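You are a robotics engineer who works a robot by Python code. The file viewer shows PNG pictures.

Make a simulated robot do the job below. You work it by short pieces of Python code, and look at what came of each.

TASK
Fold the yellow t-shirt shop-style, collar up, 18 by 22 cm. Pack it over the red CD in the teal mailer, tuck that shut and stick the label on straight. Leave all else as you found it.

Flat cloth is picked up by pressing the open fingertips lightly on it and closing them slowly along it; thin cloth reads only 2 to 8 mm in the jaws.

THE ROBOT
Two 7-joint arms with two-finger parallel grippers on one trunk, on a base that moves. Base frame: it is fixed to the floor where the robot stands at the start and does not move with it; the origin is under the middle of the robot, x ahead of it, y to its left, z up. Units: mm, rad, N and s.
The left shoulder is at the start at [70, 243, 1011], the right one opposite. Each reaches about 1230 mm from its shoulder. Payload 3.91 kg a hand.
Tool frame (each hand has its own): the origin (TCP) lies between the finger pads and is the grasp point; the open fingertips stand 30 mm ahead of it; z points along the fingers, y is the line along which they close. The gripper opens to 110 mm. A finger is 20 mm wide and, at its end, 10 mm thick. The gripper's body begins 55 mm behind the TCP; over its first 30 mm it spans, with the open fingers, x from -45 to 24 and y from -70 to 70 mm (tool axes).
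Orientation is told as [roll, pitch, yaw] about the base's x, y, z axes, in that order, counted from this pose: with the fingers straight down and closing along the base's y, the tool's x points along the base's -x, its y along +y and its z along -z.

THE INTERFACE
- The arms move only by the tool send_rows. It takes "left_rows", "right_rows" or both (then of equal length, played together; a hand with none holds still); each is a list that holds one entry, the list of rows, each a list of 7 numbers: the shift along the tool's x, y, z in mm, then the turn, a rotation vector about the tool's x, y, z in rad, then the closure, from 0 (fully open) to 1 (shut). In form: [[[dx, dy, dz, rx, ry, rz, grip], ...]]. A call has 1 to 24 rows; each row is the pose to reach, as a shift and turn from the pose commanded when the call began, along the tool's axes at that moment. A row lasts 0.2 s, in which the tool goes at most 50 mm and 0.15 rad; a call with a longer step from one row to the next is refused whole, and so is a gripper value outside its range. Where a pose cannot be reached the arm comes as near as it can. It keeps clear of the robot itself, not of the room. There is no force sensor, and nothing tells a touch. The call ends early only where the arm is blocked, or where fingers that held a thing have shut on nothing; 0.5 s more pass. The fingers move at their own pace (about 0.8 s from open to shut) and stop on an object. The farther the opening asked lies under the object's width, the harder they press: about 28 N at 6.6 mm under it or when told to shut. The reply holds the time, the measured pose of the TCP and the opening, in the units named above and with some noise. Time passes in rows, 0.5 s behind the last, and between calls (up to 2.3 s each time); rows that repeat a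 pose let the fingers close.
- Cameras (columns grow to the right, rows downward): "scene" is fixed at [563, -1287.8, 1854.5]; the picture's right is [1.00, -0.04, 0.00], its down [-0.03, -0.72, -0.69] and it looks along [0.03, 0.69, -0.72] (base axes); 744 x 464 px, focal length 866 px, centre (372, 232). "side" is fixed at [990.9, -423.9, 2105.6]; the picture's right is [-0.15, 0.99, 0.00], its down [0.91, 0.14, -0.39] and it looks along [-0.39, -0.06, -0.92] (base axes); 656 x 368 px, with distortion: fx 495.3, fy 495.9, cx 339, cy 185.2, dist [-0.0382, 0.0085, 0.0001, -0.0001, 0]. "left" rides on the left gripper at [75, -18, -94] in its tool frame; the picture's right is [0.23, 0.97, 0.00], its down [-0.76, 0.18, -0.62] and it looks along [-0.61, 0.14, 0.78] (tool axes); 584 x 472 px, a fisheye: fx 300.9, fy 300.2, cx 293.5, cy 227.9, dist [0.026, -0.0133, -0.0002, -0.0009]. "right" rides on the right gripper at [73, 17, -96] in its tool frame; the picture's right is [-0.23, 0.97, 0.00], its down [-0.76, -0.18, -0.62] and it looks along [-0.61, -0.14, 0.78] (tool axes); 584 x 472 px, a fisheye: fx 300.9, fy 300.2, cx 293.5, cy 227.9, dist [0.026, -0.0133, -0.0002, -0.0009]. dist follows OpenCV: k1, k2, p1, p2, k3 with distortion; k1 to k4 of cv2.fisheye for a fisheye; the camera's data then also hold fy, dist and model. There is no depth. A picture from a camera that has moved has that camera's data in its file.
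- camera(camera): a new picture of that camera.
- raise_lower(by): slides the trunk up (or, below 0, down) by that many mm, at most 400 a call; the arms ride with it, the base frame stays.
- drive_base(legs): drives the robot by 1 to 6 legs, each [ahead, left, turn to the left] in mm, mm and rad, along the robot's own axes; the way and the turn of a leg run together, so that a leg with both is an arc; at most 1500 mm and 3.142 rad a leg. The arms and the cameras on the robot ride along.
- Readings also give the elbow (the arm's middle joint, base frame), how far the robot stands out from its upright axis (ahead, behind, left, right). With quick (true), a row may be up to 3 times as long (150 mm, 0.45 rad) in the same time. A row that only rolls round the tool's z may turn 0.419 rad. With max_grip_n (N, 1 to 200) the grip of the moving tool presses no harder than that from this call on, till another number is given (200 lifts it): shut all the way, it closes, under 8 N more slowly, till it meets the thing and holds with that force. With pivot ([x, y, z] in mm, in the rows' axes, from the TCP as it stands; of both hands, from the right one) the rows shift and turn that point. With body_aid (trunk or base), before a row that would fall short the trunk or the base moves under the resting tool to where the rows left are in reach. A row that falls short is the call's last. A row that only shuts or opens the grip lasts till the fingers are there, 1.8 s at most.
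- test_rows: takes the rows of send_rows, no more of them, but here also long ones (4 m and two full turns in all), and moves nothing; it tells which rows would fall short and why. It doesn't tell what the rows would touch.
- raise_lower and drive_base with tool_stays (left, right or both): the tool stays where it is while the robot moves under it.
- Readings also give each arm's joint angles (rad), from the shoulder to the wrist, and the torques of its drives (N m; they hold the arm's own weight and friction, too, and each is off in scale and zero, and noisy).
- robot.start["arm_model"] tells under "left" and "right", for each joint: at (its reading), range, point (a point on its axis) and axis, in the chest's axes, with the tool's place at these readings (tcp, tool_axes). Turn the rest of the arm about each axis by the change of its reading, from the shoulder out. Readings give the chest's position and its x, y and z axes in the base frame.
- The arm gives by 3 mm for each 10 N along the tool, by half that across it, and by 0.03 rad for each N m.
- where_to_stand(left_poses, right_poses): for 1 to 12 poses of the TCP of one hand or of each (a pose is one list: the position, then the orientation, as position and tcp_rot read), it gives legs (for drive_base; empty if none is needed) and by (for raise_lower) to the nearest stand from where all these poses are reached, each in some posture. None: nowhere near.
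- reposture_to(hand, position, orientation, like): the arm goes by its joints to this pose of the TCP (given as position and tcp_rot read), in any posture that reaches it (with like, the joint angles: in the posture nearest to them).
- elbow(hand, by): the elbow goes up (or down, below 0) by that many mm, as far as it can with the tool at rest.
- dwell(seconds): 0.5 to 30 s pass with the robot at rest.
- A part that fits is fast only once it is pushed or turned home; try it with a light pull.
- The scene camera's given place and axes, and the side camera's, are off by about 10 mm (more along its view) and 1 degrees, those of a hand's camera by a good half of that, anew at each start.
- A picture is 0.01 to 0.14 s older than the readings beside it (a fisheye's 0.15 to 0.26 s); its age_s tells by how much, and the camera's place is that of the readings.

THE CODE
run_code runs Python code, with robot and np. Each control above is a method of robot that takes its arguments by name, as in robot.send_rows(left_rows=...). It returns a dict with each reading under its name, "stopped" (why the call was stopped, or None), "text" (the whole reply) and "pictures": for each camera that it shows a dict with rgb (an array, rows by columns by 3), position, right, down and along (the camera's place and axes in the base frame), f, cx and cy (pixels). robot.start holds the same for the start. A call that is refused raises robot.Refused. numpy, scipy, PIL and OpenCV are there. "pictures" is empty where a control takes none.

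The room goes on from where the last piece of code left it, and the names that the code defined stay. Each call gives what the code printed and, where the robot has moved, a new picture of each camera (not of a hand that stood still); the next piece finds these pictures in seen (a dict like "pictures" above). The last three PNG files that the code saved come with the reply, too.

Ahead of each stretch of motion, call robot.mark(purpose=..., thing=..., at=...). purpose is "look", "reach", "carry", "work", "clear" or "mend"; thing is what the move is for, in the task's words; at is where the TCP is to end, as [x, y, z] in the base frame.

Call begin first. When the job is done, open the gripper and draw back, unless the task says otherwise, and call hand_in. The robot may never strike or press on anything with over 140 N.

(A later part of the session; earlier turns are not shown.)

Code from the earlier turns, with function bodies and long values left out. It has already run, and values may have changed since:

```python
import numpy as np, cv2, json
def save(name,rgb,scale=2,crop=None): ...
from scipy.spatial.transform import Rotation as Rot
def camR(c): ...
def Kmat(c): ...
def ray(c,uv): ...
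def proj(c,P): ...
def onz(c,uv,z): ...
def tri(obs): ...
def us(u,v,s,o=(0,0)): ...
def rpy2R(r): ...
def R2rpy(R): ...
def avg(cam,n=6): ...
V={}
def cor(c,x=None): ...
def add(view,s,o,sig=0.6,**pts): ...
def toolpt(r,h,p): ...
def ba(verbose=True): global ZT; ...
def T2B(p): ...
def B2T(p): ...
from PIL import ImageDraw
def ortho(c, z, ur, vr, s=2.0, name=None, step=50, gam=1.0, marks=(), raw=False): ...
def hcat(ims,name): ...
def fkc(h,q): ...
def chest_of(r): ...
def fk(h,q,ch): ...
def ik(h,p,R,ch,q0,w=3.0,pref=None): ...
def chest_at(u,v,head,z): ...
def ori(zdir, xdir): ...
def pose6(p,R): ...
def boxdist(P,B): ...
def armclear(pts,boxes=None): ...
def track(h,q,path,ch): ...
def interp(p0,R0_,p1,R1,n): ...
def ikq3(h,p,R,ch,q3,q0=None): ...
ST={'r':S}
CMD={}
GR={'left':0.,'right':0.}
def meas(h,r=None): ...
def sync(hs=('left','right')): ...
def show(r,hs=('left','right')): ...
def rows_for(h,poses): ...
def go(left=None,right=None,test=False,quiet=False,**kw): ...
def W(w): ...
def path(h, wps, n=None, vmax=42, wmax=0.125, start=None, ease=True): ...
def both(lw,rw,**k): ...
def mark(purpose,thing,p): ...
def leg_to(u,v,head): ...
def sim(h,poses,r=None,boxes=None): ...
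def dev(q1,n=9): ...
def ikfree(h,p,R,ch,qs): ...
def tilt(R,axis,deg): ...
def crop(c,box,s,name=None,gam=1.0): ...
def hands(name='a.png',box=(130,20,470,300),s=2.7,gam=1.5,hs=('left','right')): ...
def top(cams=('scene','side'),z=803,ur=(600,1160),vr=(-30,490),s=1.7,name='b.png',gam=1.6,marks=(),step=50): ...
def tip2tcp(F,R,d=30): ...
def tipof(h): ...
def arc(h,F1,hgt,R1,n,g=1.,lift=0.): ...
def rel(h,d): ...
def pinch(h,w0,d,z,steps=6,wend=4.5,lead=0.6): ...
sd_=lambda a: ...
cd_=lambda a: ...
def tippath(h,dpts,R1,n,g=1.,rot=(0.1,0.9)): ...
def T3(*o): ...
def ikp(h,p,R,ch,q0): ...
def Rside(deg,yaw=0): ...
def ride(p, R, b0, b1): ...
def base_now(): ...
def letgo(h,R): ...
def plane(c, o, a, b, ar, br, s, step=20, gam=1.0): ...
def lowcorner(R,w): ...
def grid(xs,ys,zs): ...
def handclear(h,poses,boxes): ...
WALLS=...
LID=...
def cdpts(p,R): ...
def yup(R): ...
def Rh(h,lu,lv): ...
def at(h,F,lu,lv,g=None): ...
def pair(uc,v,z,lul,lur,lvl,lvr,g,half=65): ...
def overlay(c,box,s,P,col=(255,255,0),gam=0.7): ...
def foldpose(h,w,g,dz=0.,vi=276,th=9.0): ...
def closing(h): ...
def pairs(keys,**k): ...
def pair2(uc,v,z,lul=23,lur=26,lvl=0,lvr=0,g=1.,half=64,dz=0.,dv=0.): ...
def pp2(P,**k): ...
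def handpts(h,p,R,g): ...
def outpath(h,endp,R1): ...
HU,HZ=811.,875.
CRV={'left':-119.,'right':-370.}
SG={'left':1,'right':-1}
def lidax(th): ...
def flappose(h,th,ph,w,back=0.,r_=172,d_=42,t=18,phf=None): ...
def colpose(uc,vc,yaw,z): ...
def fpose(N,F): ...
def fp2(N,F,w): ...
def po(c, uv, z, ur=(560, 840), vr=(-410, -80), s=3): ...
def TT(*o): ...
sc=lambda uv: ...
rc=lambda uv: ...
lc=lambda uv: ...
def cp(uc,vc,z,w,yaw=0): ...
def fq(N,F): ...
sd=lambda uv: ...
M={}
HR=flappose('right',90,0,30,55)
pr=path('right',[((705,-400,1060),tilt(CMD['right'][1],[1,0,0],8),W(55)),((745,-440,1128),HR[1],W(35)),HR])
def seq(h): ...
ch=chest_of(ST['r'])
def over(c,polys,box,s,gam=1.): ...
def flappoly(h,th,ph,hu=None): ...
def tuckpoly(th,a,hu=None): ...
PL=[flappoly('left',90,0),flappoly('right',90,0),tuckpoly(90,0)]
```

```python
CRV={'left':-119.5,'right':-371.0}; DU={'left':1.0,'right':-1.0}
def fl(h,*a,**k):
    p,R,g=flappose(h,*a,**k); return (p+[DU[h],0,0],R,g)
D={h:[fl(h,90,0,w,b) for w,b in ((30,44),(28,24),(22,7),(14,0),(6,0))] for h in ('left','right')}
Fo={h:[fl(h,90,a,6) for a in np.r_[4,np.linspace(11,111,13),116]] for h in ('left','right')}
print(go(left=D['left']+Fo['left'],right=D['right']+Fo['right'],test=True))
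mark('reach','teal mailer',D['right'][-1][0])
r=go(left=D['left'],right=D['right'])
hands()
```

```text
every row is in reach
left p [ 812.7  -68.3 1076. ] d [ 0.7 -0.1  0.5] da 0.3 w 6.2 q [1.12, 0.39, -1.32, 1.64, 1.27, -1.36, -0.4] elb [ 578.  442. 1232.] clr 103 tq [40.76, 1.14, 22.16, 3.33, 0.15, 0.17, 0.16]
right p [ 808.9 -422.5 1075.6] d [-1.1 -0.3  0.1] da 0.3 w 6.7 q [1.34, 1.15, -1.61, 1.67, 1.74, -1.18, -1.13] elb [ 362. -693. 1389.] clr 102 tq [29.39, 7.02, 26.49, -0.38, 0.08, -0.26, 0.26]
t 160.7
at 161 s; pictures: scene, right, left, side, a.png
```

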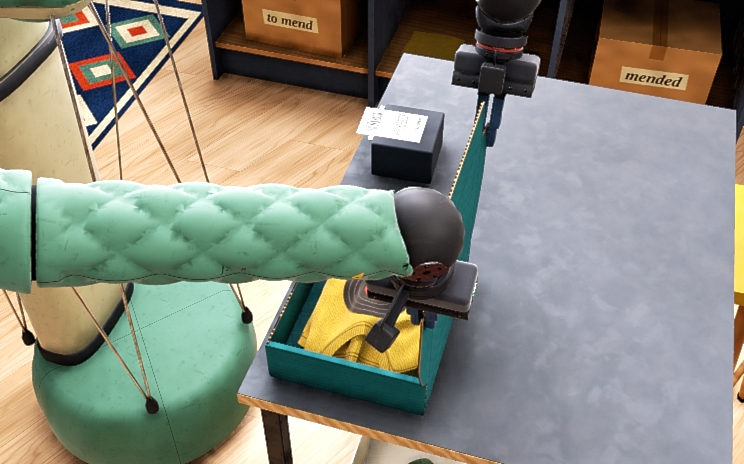

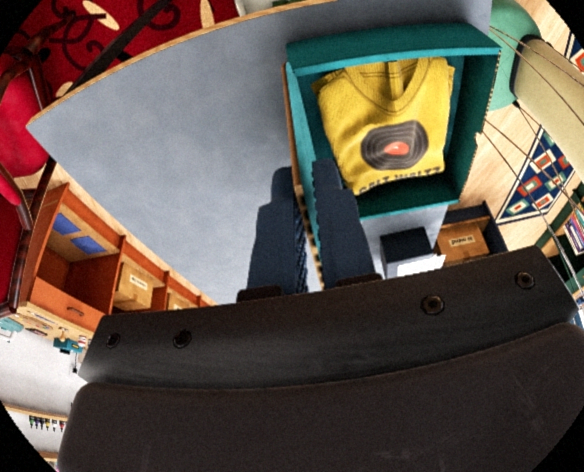

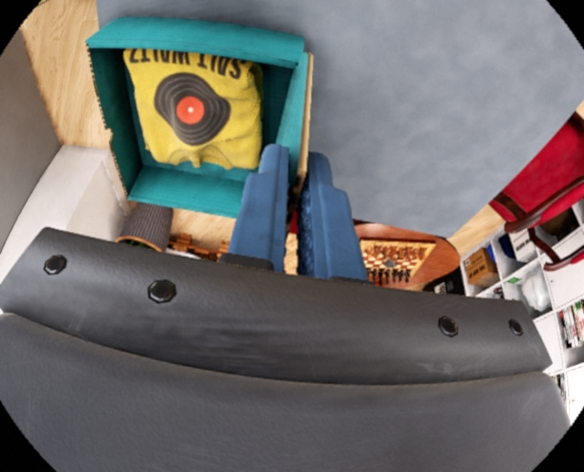

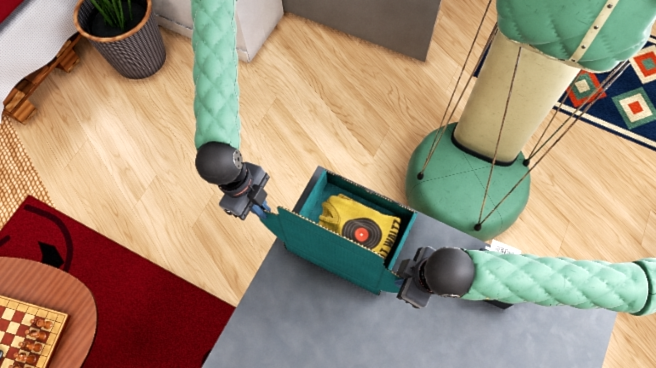

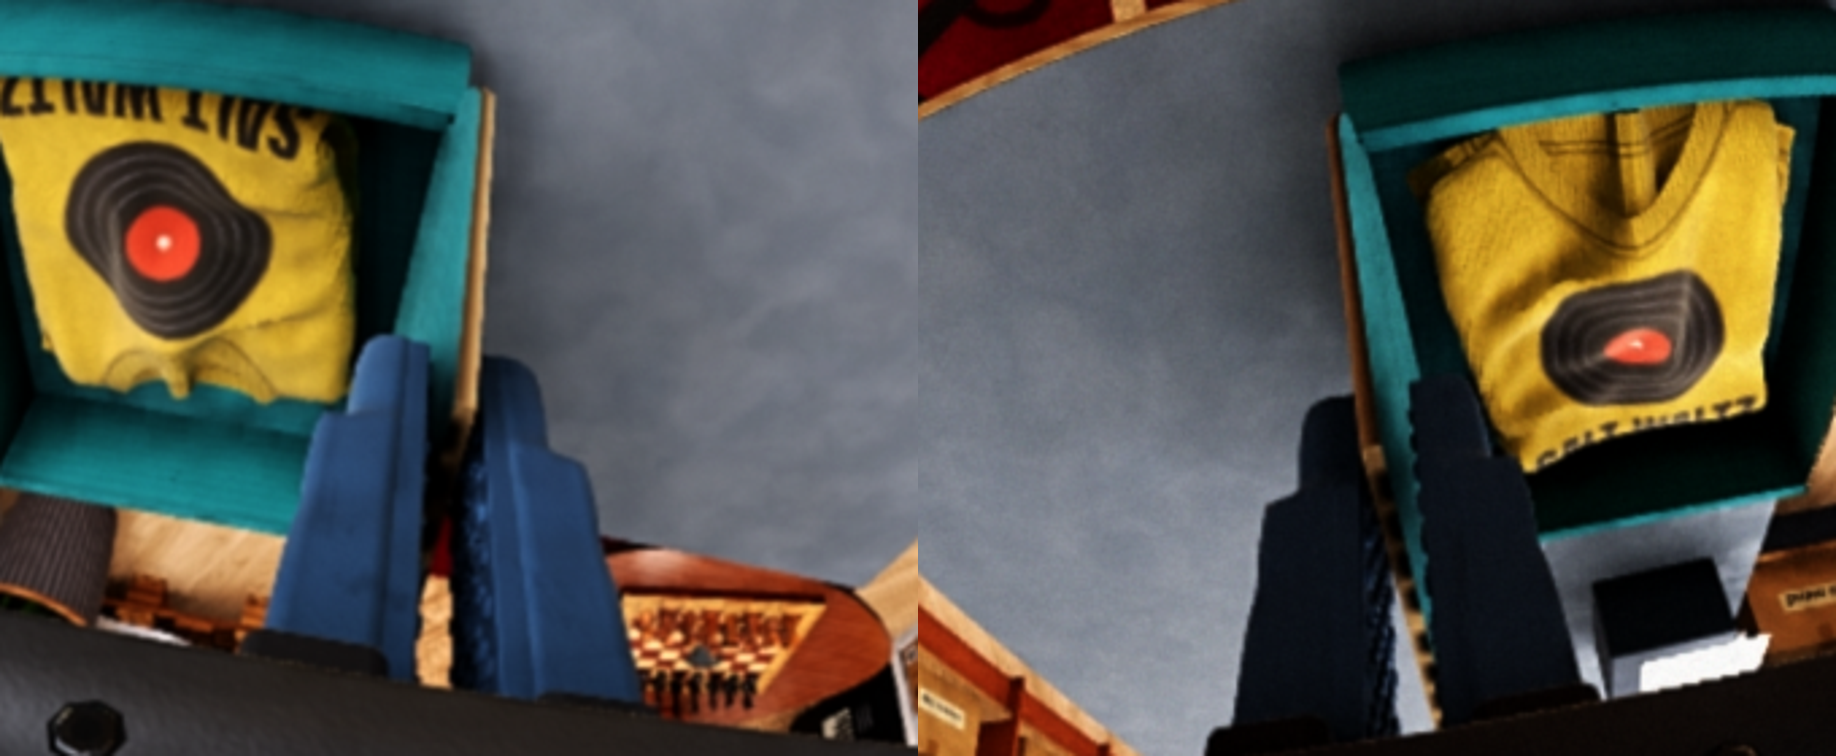

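```python
mark('work','teal mailer',Fo['right'][-1][0])
r=go(left=Fo['left'][:8],right=Fo['right'][:8])
for c in ['scene','left','right','side']: V[c],_=avg(c,4)
PL=[flappoly('left',90,61),flappoly('right',90,61),tuckpoly(90,0)]
hcat([over(c,PL,(100,0,500,300),2.3) for c in ('left','right')],'a.png')
over('side',PL,(230,150,450,320),6).save('b.png')
```

```text
left p [ 767.7  -93.6 1076.3] d [0.6 1.1 0.8] da 0.3 w 6.2 q [1.02, 0.33, -1.28, 1.8, 0.84, -1.55, 0.82] elb [ 563.  413. 1186.] clr 103 tq [37.25, -2.82, 20.32, 4.99, 0.03, 0.7, 0.22]
right p [ 763.2 -397.4 1075.3] d [-1.9 -1.5 -0.2] da 0.2 w 6.7 q [1.31, 1.24, -1.63, 1.94, 1.28, -1.01, 0.26] elb [ 317. -715. 1395.] clr 106 tq [25.09, 5.73, 26.86, 1.76, -0.02, 0.88, 0.13]
t 162.8
at 163 s; pictures: scene, right, left, side, a.png, b.png
```

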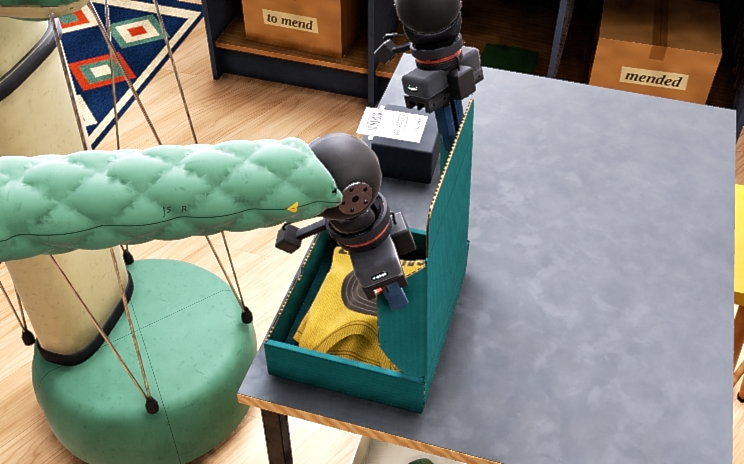

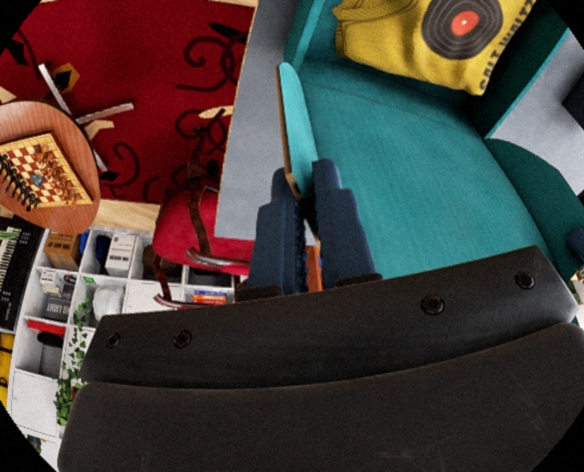

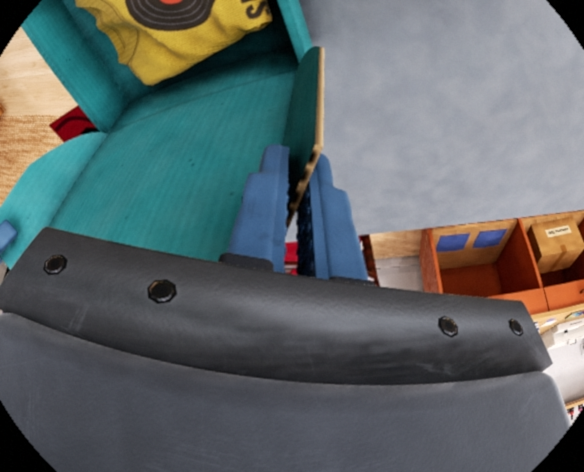

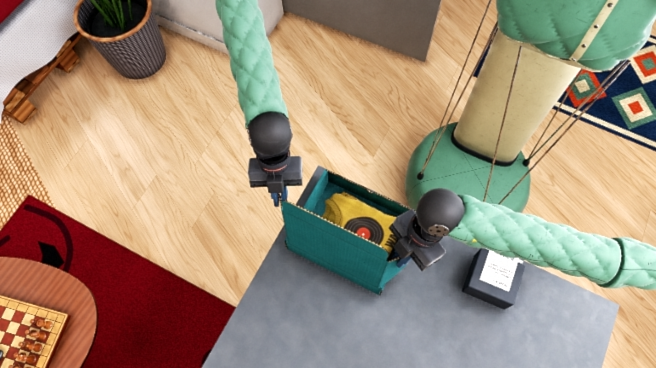

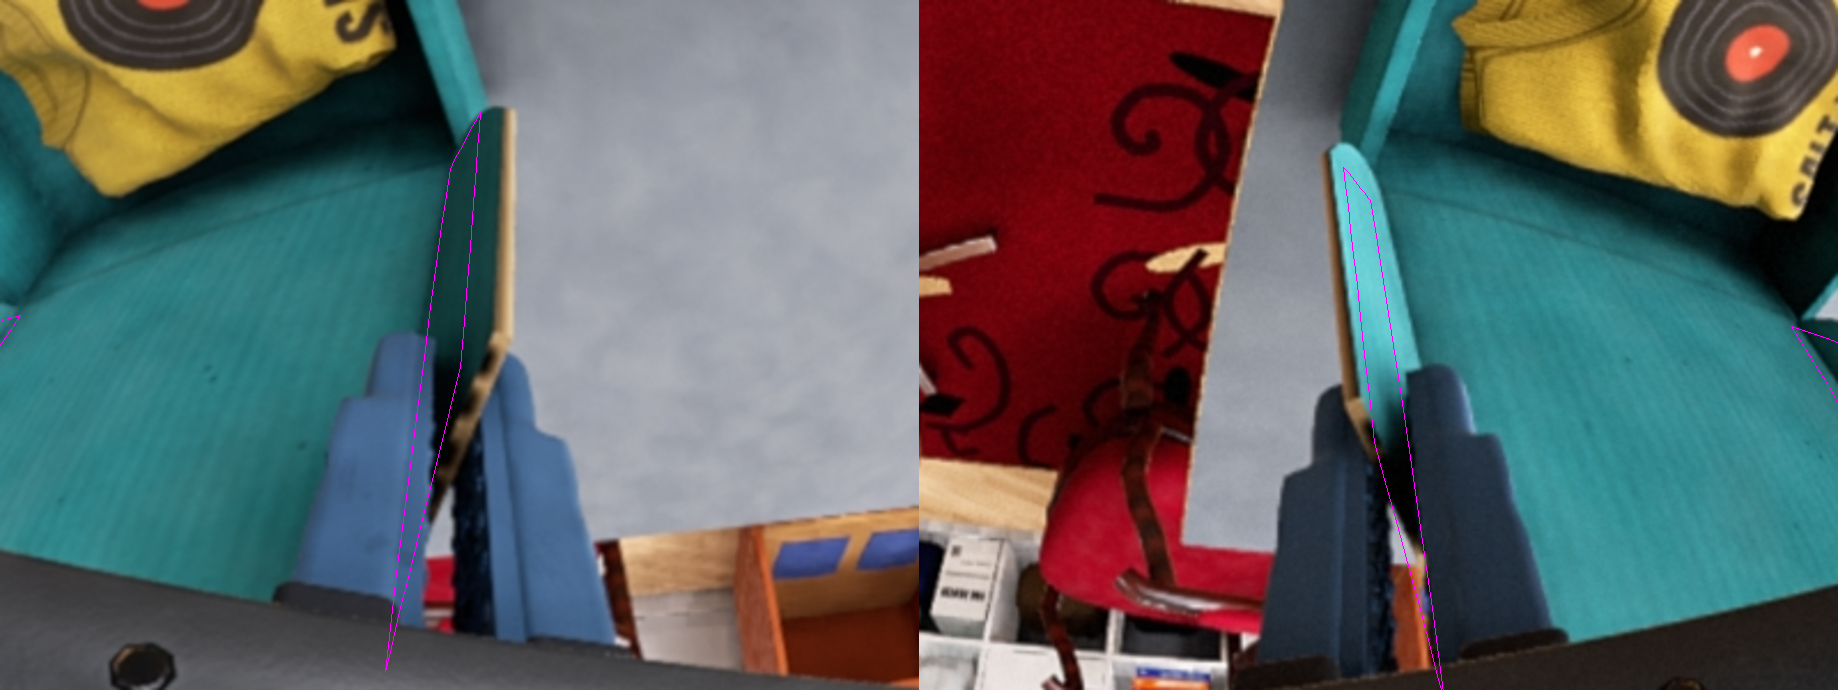

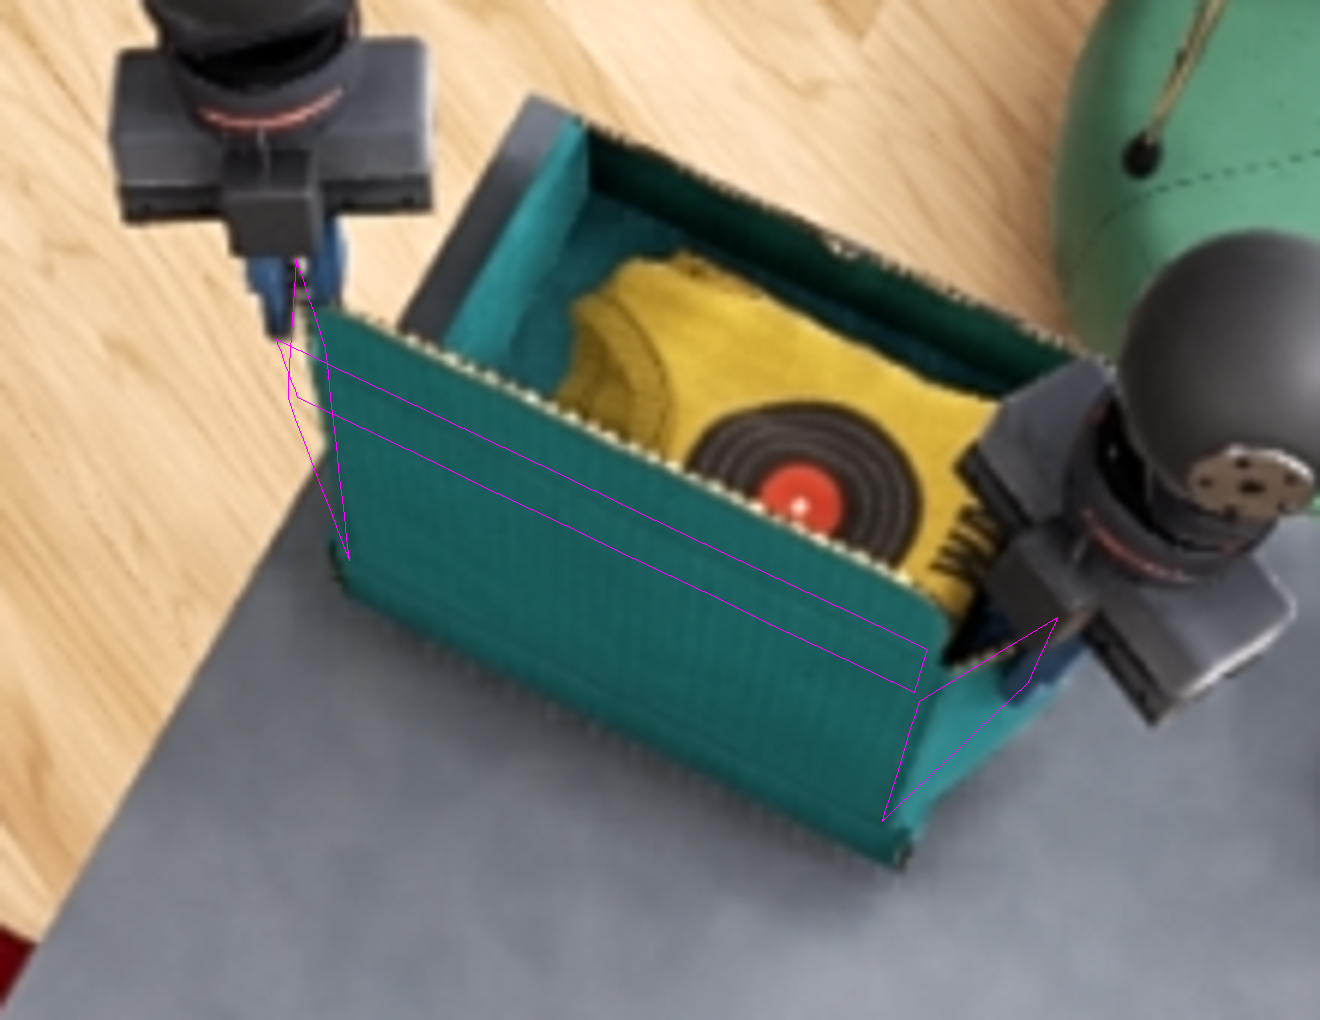

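```python
def boxpolys(du=0,dv=0):
    T=[(582,-384,873),(812,-384,873),(812,-106,873),(582,-106,873),(582,-384,873)]
    B=[(582,-106,800),(582,-384,800),(812,-384,800),(812,-106,800)]
    return [np.array(T)+[du,dv,0],np.array(B)+[du,dv,0],np.array([(582,-384,800),(582,-384,873)])+[du,dv,0],np.array([(812,-384,800),(812,-384,873)])+[du,dv,0]]
hcat([over('scene0',boxpolys(),(250,200,480,420),4),over('scene',boxpolys(),(250,200,480,420),4)],'a.png')
over('side',boxpolys(),(270,150,430,310),7).save('b.png')
```

```text
at 163 s; pictures: a.png, b.png
```

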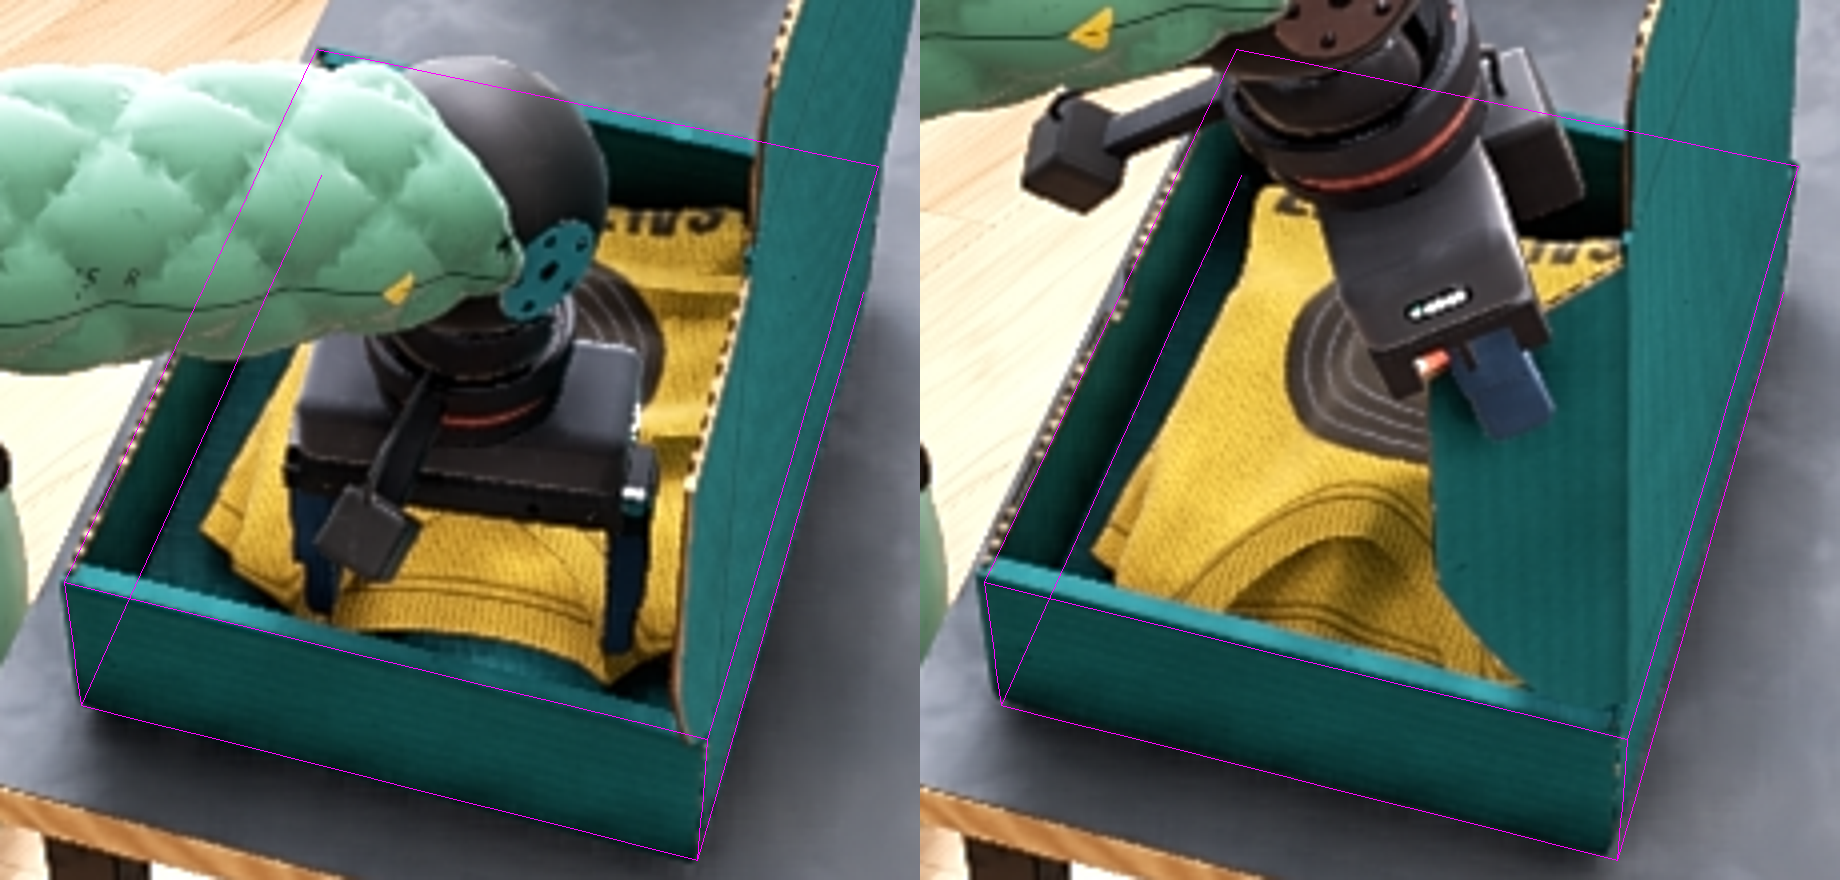

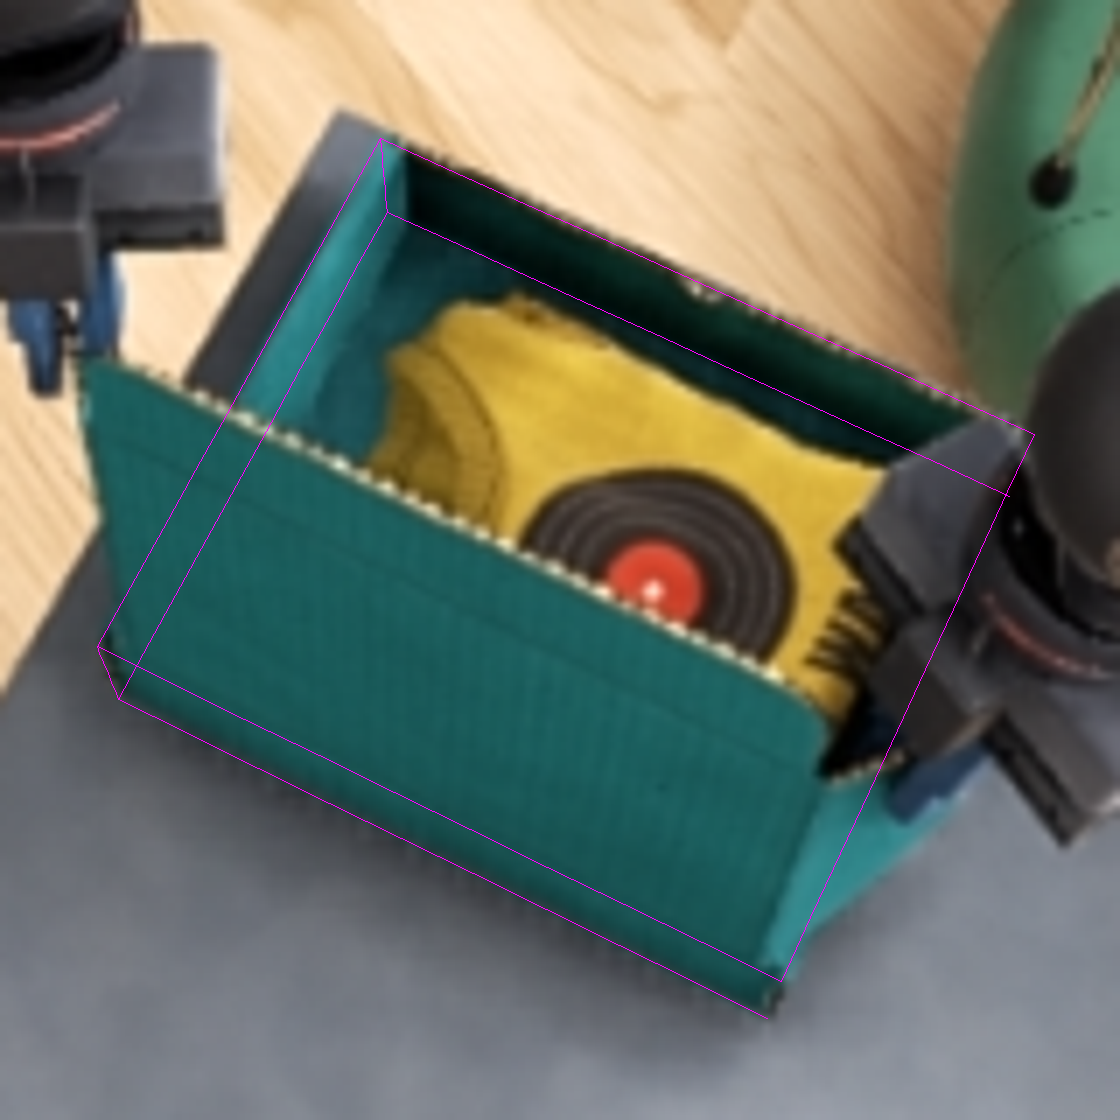

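```python
from scipy.optimize import least_squares
def lidpt(x,kind,a,b):
    # x: th,phL,phR,tuck,du,dv,dz,yaw
    th,pL,pR,tk,du,dv,dz,yaw=x; er,n=lidax(th)
    if kind in('left','right'):
        ph=pL if kind=='left' else pR
        P=np.array([HU,CRV[kind],HZ])+a*er+b*(SG[kind]*cd_(ph)*np.array([0,1.,0])+sd_(ph)*n)
    elif kind=='tuck': P=np.array([HU,a,HZ])+225*er+b*(cd_(tk)*er+sd_(tk)*n)
    elif kind=='lid': P=np.array([HU,a,HZ])+b*er
    else: P=np.array(a,float)
    c=np.array([697,-245,0.]); return Rot.from_euler('z',yaw,degrees=True).apply(P-c)+c+[du,dv,dz]
def fitbox(obs,x0,sig):
    def res(x):
        o=[]
        for c,uv,k,a,b in obs: o+=list(proj(cor(V[c]),T2B(lidpt(x,k,a,b))[None])[0]-np.array(uv))
        return np.r_[o,(x-np.array(x0))/np.array(sig)]
    s=least_squares(res,np.array(x0,float)); print(s.x.round(1),s.fun[:-8].round(1)); return s.x
L=lambda uv:us(*uv,2.3,(100,0)); S7=lambda uv:us(*uv,7,(270,150)); C4=lambda uv:us(uv[0]-920,uv[1],4,(250,200))
obs=[('left',L((503,338)),'left',193,64),('right',L((432,402)),'right',193,64),('side',S7((825,778)),'left',217,0),
 ('scene',C4((1428,375)),'right',193,64),('scene',C4((1625,262)),'right',217,0),('scene',C4((980,568)),'box',(582,-384,873),0),('scene',C4((997,698)),'box',(582,-384,800),0),
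 ('scene',C4((1612,853)),'box',(812,-384,800),0),('side',S7((385,135)),'box',(582,-384,873),0),('side',S7((770,1015)),'box',(812,-106,800),0),('side',S7((122,692)),'box',(812,-384,800),0)]
X=fitbox(obs,[86,50,50,0,0,0,0,0],[20,30,30,1,5,5,2,2])
def allpolys(x):
    o=[[lidpt(x,h,*q) for q in ((0,0),(5,15),(50,47),(95,64),(193,64),(217,0),(0,0))] for h in ('left','right')]
    o.append([lidpt(x,'tuck',*q) for q in ((-122,0),(-122,60),(-366,60),(-366,0),(-122,0))])
    return o+[[lidpt(x,'box',p,0) for p in P] for P in boxpolys()]
hcat([over(c,allpolys(X),(100,0,500,300),2.3) for c in ('left','right')],'a.png')
hcat([over('side',allpolys(X),(270,150,430,310),5.5),over('scene',allpolys(X),(250,160,500,420),3.4)],'b.png')
for h in ('left','right'):
    er,n=lidax(X[0]); O=lidpt(X,h,0,0); F=meas(h)[0]+30*B2T(meas(h)[1][:,2])-O; print(h,'tip r %.1f out %.1f n %.1f'%(F@er,F[1]*SG[h],F@n))
```

```text
[87.2 53.3 54.1  0.  -0.8  0.9  2.2 -0.6] [ 0.2 -0.6 -0.3  0.  -2.7  1.1 -0.6 -1.   1.  -1.2 -0.1  1.  -0.1 -0.7 -0.2  0.6  0.3 -0.3 -0.6  0.4 -0.3  0. ]
left tip r 172.1 out 21.8 n 27.2
right tip r 171.2 out 21.7 n 29.0
at 163 s; pictures: a.png, b.png
```

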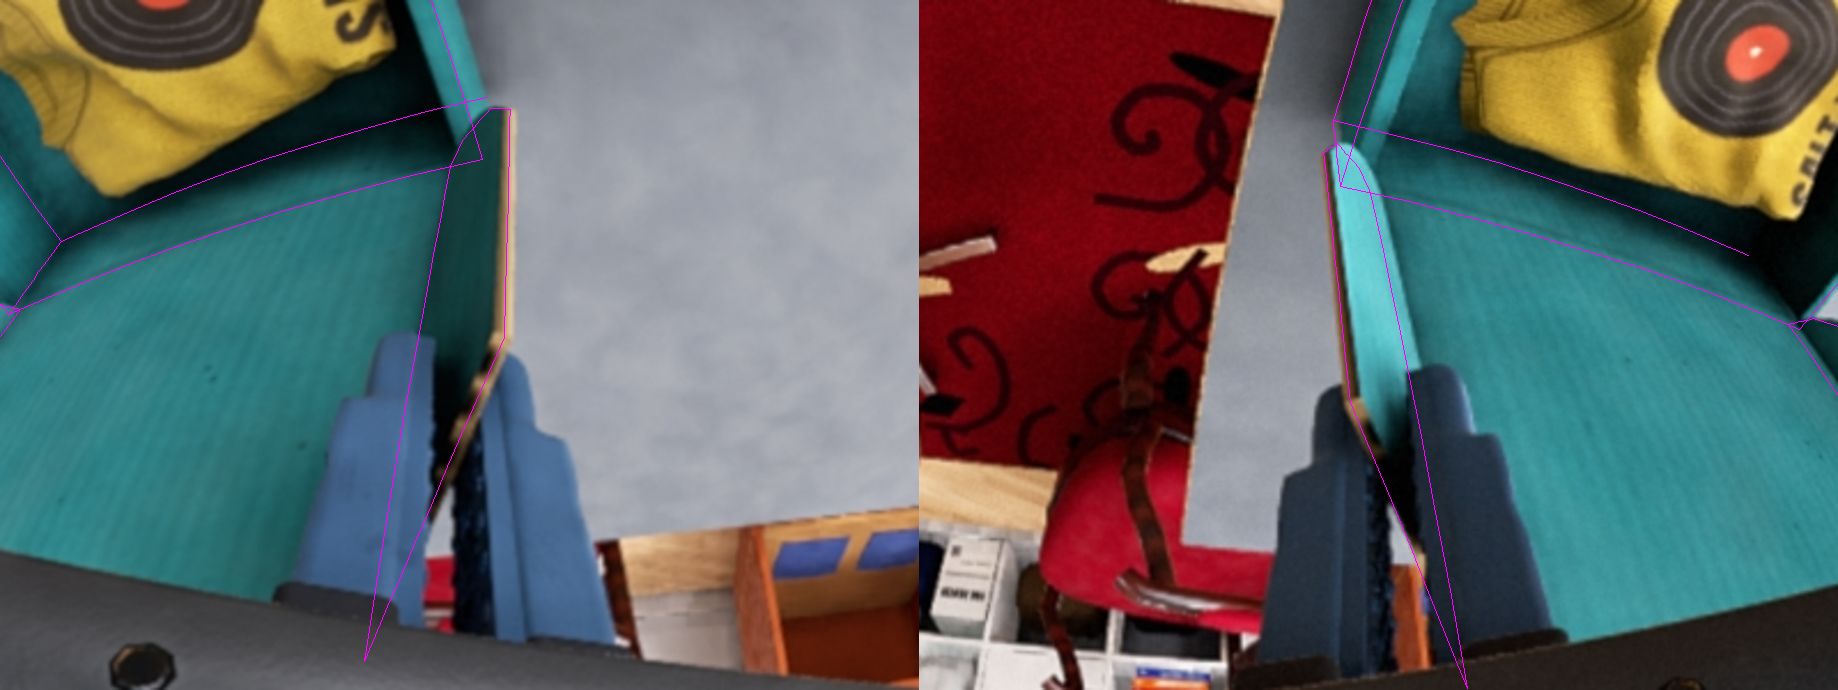

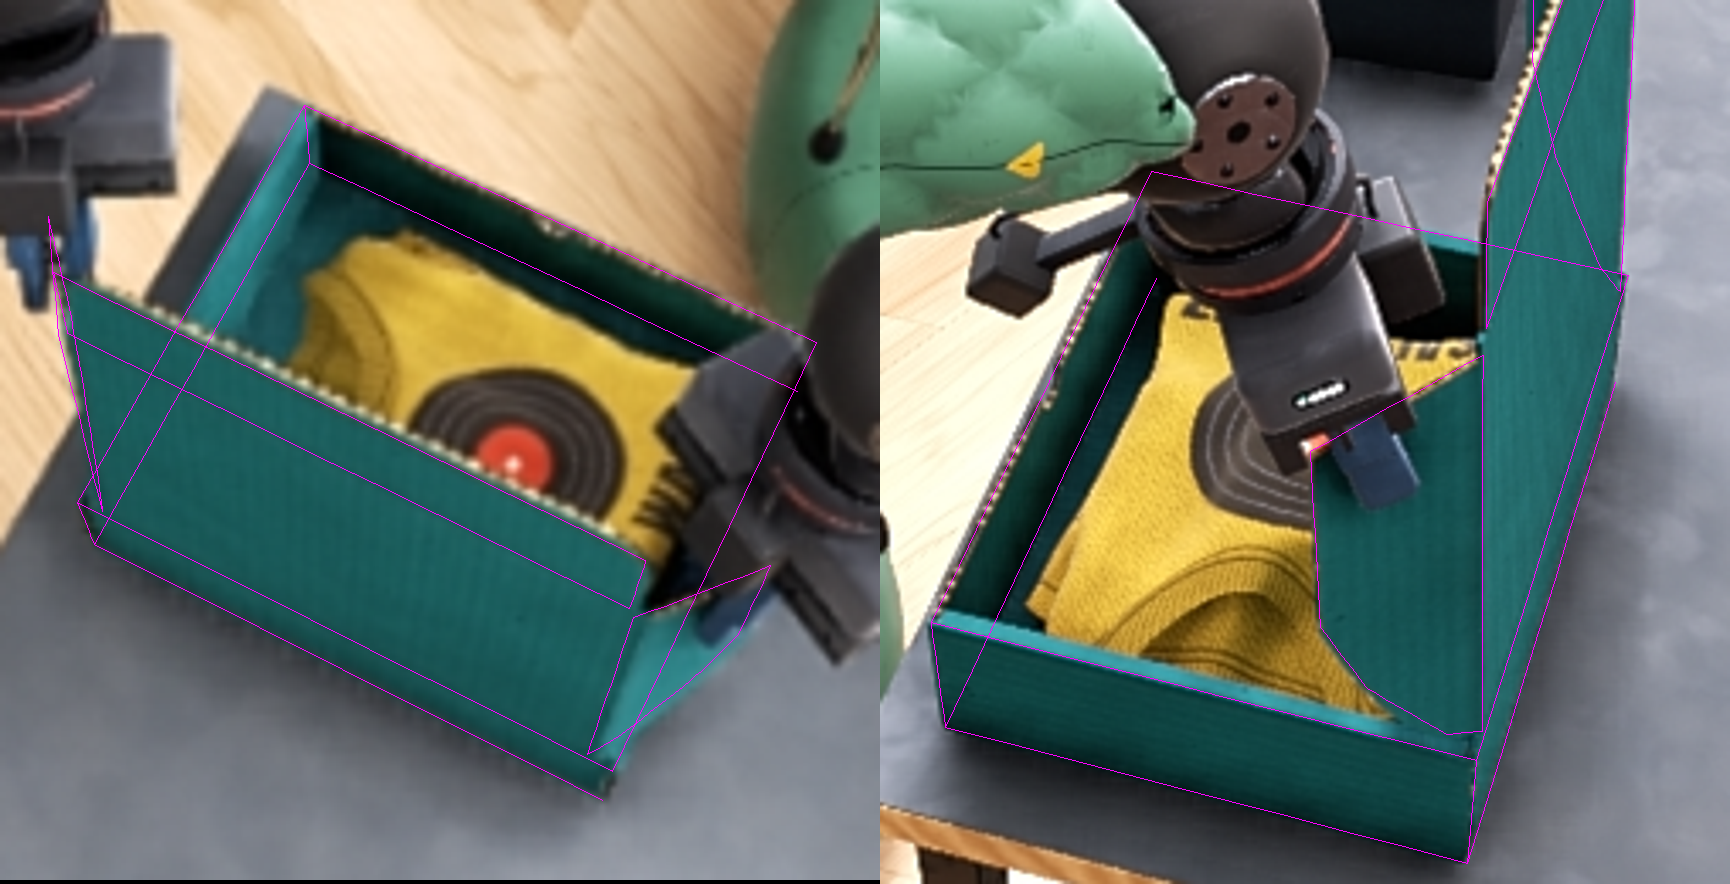

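```python
def about(P,o,axis,deg,d=(0,0,0),w=None):
    p,R,g=P; a=np.array(axis,float)/np.linalg.norm(axis)
    q=Rot.from_rotvec(a*np.radians(deg)).apply(p-np.array(o))+o+np.array(d,float)
    return (q,tilt(R,a,deg),g if w is None else W(w))
cur=lambda h:(CMD[h][0].copy(),CMD[h][1].copy(),GR[h])
er,n=lidax(X[0]); Fo={}
for h in ('left','right'):
    O=lidpt(X,h,0,0)
    Fo[h]=[about(cur(h),O,er*SG[h],a,(0,0,-2*min(1,a/20))) for a in (4,11,19,27,35,43,50,54)]
    print(h,Fo[h][-1][0],B2T(Fo[h][-1][1].T).round(2).tolist())
t=go(left=Fo['left'],right=Fo['right'],test=True); print(t)
if 'every row' in t:
    r=go(left=Fo['left'],right=Fo['right'])
    for c in ['scene','left','right','side']: V[c],_=avg(c,4)
    X1=X.copy(); X1[1:3]+=54; X1[6]=0
    hcat([over(c,allpolys(X1),(100,0,500,300),2.3) for c in ('left','right')],'a.png')
    hcat([over('side',allpolys(X1),(270,150,430,310),5.5),over('scene',allpolys(X1),(250,160,500,420),3.4)],'b.png')
```

```text
left [ 761.1 -132.9 1073.2] [[-0.86, -0.41, -0.31], [-0.42, 0.91, -0.05], [0.3, 0.09, -0.95]]
right [ 759.2 -358.3 1073.2] [[-0.86, 0.41, -0.31], [0.42, 0.91, 0.05], [0.3, -0.09, -0.95]]
every row is in reach
left p [ 762.4 -132.2 1073.6] d [1.4 0.8 0.4] da 0.2 w 6.2 q [0.93, 0.15, -1.2, 1.71, 0.61, -1.87, 1.68] elb [ 552.  319. 1138.] clr 97 tq [36.98, -4.73, 18.57, 6.64, -0.22, 0.48, 0.14]
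right p [ 758.4 -359.8 1074. ] d [-0.8 -1.4  0.8] da 0.3 w 6.4 q [1.29, 1.15, -1.61, 2.02, 1.01, -1.25, 1.43] elb [ 358. -694. 1378.] clr 102 tq [26.04, 5.4, 24.91, 2.78, 0.03, 0.55, 0.17]
t 165.0
at 165 s; pictures: scene, right, left, side, a.png, b.png
```

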